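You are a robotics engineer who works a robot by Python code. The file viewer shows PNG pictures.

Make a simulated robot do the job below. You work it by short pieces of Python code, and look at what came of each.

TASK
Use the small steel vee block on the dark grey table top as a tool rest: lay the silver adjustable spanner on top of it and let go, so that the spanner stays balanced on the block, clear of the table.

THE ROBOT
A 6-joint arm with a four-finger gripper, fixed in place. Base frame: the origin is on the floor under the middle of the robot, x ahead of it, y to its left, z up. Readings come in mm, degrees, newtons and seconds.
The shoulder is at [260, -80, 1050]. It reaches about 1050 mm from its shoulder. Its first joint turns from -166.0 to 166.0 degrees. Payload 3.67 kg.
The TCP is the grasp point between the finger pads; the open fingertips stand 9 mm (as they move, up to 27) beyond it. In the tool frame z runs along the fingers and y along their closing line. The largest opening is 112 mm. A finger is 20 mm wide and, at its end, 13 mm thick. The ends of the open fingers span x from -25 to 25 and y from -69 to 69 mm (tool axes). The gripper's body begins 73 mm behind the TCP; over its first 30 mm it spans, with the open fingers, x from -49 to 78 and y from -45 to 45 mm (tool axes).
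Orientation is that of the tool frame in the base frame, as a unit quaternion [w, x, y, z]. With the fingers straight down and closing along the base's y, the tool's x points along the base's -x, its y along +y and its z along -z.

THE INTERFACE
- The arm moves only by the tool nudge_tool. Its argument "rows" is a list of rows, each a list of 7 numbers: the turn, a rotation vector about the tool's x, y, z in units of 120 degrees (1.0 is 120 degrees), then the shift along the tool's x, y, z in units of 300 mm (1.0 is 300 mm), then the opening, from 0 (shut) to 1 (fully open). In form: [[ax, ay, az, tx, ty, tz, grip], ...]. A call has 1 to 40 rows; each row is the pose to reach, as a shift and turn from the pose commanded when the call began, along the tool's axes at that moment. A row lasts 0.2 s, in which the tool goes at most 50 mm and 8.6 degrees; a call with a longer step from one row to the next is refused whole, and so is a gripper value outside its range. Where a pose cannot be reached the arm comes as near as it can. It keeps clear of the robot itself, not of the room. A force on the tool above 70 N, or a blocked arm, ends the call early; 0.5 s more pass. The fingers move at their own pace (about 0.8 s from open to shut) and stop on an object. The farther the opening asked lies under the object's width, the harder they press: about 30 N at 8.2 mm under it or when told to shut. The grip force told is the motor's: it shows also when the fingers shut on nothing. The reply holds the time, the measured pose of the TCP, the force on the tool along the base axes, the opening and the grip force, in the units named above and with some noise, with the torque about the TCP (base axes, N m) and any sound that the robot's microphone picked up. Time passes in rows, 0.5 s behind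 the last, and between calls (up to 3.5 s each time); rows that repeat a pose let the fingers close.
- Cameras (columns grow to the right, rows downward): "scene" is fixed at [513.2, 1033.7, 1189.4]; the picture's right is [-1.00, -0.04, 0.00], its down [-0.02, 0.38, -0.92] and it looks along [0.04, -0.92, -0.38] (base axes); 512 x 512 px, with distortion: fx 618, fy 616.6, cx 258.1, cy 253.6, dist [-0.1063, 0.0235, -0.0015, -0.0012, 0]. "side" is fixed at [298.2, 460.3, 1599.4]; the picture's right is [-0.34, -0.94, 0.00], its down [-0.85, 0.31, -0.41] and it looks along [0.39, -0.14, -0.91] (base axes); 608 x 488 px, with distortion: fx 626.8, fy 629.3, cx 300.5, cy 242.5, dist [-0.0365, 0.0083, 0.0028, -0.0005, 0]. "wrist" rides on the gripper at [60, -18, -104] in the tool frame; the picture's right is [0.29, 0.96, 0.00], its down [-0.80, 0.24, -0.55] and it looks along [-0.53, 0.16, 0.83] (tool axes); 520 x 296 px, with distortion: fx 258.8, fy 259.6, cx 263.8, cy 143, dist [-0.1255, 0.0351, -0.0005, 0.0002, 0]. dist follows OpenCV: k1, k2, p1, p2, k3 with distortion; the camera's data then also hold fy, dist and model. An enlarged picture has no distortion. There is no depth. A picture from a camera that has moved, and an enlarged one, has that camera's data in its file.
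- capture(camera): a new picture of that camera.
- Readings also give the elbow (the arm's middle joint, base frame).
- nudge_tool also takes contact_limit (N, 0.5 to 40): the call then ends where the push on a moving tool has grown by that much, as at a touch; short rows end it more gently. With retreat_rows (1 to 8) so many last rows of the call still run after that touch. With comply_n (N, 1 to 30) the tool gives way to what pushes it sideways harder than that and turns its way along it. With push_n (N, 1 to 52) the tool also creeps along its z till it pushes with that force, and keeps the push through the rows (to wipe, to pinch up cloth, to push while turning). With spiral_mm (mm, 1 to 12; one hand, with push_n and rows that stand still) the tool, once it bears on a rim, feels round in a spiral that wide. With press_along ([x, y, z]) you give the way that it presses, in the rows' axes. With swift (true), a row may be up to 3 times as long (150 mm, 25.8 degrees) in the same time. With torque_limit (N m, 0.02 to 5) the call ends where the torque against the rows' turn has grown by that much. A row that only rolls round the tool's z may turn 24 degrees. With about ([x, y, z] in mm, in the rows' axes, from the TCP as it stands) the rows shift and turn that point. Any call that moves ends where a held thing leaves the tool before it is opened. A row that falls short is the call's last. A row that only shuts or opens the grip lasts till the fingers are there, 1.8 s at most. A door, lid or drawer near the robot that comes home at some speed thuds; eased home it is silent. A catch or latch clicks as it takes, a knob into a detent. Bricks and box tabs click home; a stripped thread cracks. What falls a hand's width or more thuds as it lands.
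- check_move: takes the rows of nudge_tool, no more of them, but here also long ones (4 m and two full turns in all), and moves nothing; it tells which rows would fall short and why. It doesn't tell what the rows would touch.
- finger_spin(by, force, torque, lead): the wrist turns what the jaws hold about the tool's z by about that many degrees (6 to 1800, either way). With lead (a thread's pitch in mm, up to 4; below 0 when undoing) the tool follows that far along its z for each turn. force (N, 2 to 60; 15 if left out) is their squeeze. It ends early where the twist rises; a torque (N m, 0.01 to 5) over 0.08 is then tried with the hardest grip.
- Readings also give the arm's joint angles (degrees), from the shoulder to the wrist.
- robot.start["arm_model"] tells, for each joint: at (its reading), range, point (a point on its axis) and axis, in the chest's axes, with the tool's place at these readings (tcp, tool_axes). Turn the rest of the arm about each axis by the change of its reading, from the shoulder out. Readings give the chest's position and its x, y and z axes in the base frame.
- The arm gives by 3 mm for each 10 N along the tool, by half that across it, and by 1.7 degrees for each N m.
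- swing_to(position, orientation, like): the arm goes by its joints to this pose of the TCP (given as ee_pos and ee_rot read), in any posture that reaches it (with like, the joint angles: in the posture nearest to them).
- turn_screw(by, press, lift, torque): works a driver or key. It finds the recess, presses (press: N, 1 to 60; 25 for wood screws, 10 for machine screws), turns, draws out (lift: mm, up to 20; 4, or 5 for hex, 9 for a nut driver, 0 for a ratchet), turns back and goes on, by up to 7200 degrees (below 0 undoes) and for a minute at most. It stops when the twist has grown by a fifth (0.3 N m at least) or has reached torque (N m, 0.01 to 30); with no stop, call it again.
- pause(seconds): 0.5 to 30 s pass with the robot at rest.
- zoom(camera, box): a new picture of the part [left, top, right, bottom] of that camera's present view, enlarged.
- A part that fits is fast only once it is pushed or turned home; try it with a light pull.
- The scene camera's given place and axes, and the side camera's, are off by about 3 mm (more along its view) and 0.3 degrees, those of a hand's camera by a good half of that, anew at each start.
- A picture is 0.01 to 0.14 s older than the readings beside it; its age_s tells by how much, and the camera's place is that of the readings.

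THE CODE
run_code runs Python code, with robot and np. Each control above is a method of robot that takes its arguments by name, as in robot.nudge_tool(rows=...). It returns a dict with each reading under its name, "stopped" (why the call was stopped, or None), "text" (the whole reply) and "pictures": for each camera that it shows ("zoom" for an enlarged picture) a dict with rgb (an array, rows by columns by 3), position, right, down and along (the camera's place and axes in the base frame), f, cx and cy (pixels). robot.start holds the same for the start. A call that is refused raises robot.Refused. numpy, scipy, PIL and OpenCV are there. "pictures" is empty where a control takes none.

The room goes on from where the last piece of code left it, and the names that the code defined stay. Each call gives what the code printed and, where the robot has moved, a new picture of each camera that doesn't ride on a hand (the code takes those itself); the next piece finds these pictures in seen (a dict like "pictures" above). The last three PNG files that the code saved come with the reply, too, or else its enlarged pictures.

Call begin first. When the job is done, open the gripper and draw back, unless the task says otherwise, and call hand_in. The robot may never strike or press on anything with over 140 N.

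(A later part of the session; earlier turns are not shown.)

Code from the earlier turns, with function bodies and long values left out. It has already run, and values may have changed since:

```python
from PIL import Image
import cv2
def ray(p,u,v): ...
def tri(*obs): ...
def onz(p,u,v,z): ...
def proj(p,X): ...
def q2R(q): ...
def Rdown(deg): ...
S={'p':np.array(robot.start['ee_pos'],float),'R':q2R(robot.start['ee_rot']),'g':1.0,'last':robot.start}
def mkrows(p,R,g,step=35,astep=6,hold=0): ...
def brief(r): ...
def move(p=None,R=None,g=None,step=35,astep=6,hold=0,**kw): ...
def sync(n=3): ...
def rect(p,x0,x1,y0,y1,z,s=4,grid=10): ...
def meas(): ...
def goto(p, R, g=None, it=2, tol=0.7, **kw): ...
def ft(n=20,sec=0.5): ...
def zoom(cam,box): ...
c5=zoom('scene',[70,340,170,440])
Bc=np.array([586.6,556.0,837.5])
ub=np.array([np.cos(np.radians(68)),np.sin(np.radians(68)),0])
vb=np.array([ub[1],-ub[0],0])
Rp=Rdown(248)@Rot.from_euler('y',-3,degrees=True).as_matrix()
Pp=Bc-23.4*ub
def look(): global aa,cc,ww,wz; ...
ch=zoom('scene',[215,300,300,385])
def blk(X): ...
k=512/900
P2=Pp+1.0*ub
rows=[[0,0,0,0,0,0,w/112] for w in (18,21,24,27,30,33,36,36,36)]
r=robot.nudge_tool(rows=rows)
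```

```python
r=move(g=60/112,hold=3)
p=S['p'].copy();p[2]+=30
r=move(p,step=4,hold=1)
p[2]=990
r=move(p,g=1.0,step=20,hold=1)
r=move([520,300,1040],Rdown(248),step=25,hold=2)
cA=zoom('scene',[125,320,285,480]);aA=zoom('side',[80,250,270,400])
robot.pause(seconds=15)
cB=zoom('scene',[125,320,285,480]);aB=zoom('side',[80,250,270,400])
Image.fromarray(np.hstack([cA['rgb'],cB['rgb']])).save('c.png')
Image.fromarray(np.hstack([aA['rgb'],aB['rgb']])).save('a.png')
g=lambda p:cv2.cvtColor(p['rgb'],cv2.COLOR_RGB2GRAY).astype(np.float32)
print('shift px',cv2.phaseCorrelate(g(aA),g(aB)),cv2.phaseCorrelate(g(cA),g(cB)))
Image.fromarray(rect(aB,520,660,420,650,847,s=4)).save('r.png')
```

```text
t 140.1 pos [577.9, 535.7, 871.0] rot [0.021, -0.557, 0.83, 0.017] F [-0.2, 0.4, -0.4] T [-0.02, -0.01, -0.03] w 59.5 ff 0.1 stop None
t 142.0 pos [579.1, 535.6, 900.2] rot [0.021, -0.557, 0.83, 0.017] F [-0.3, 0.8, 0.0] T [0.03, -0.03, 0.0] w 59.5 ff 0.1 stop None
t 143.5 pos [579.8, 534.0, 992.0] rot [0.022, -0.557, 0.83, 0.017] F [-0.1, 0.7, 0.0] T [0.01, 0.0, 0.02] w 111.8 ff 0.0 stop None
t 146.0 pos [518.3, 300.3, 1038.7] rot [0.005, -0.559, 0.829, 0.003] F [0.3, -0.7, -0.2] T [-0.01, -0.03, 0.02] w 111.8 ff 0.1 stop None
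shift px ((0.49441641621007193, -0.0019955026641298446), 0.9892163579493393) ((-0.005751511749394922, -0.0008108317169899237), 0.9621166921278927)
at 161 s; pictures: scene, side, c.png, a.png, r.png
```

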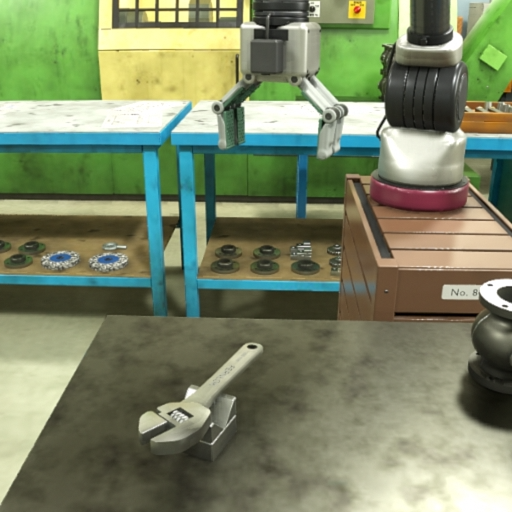

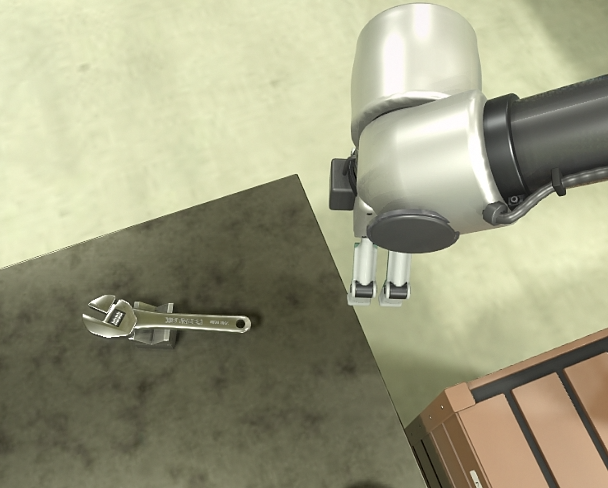

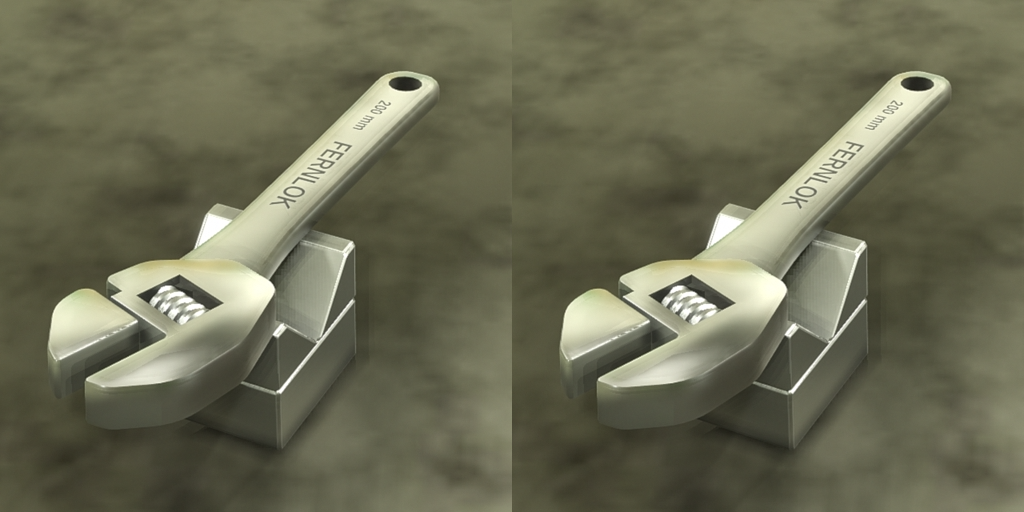

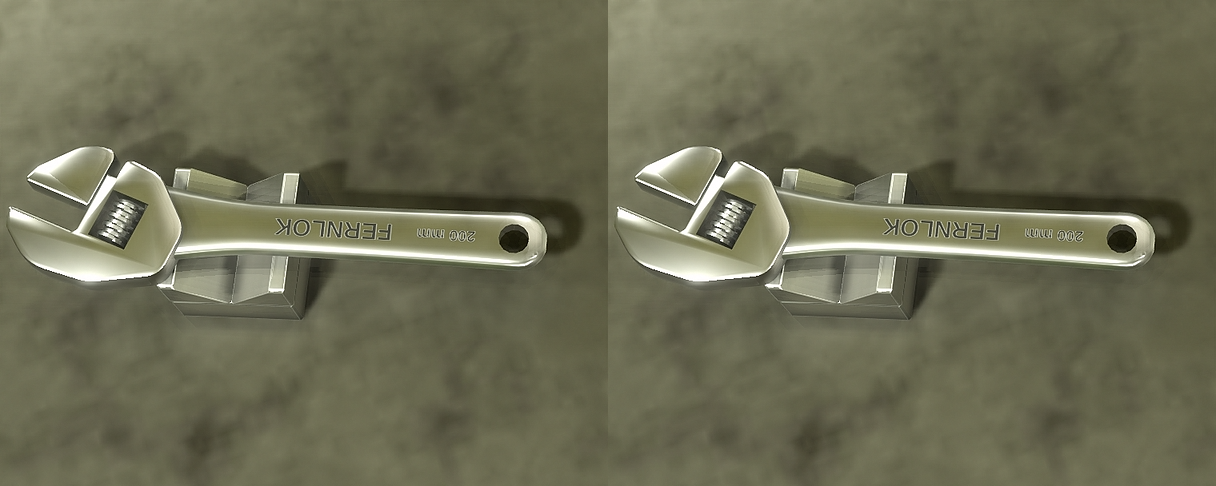

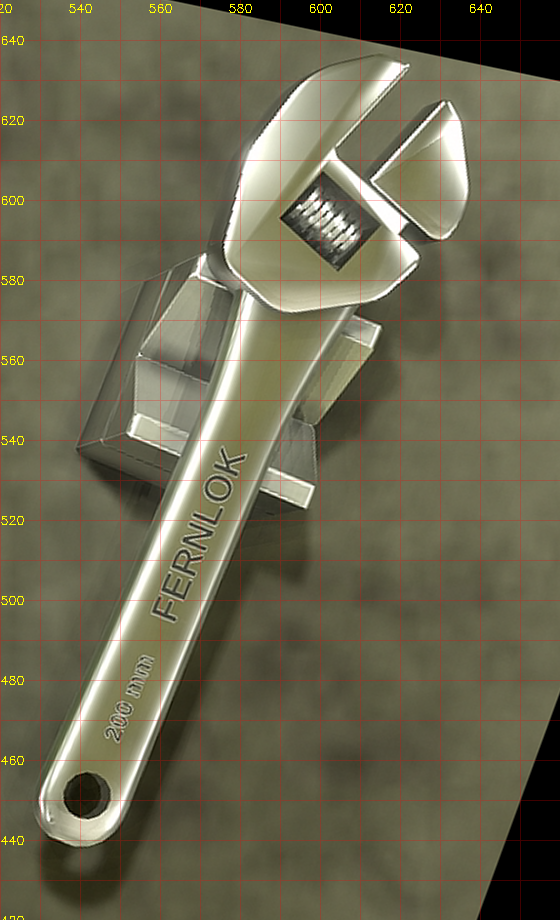

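```python
print('hole top',tri((aB,513,238),(cB,405,84)))
print('fixed jaw tip top',tri((aB,9,208),(cB,86,379)))
print('block corner',tri((aB,287,292),(cB,354,243)))
robot.pause(seconds=30)
aC=zoom('side',[80,250,270,400]);cC=zoom('scene',[125,320,285,480])
def sh(p,q,box):
    l,t,r_,b_=box
    M=np.eye(2,3,dtype=np.float32)
    return np.round(cv2.findTransformECC(g(p)[t:b_,l:r_],g(q)[t:b_,l:r_],M,cv2.MOTION_TRANSLATION)[1][:,2].astype(float),2).tolist()
print('shift in zoomed px over 45 s:',sh(aA,aC,(490,212,550,268)),sh(aA,aC,(80,180,170,260)),sh(cA,cC,(130,270,230,335)))
```

```text
hole top (array([543.7, 451.3, 839. ]), [0.6, 0.6])
fixed jaw tip top (array([617.7, 631.9, 856.3]), [0.1, 0.1])
block corner (array([554.6, 541.2, 836.1]), [0.1, 0.1])
shift in zoomed px over 45 s: [-0.0, -0.0] [0.0, 0.0] [0.0, 0.0]
at 191 s; pictures: scene, side, 262_zoom.png, 263_zoom.png
```

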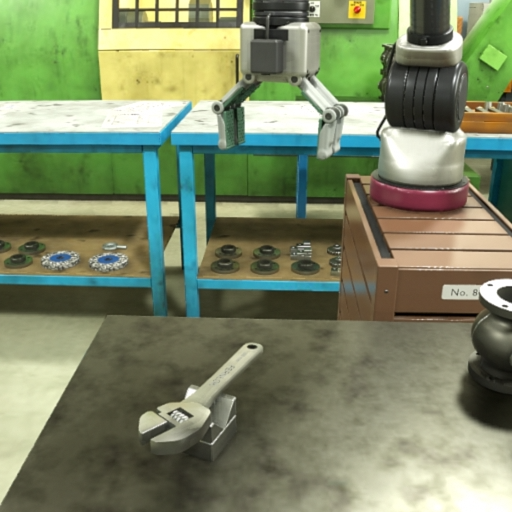

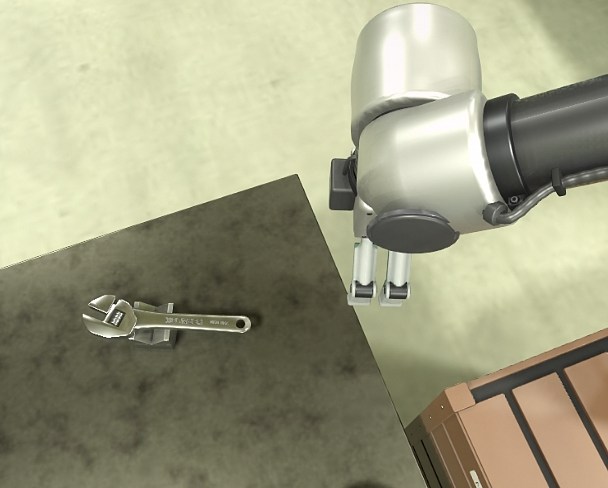

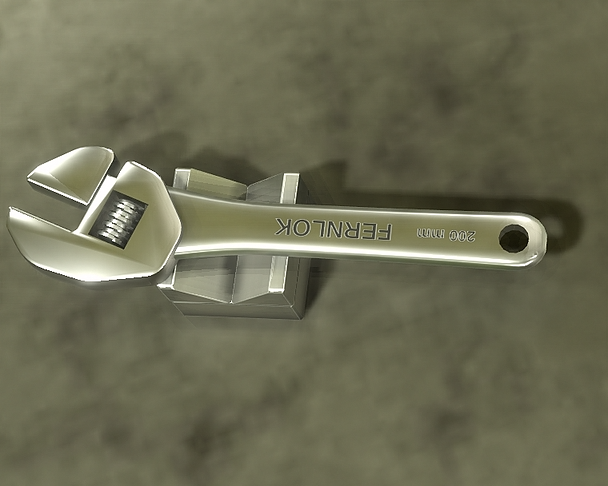

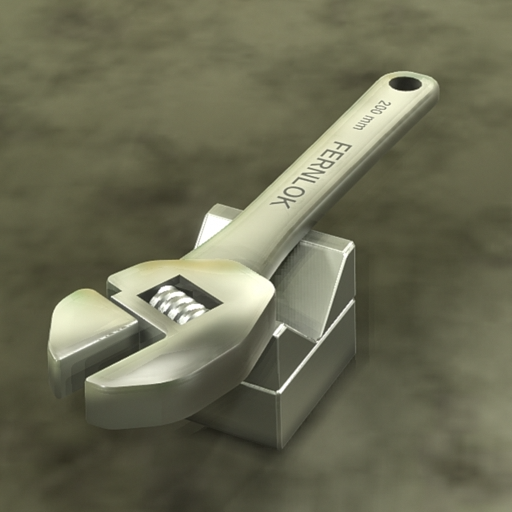

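Request:
hand_in()

```text
Handed in.
```

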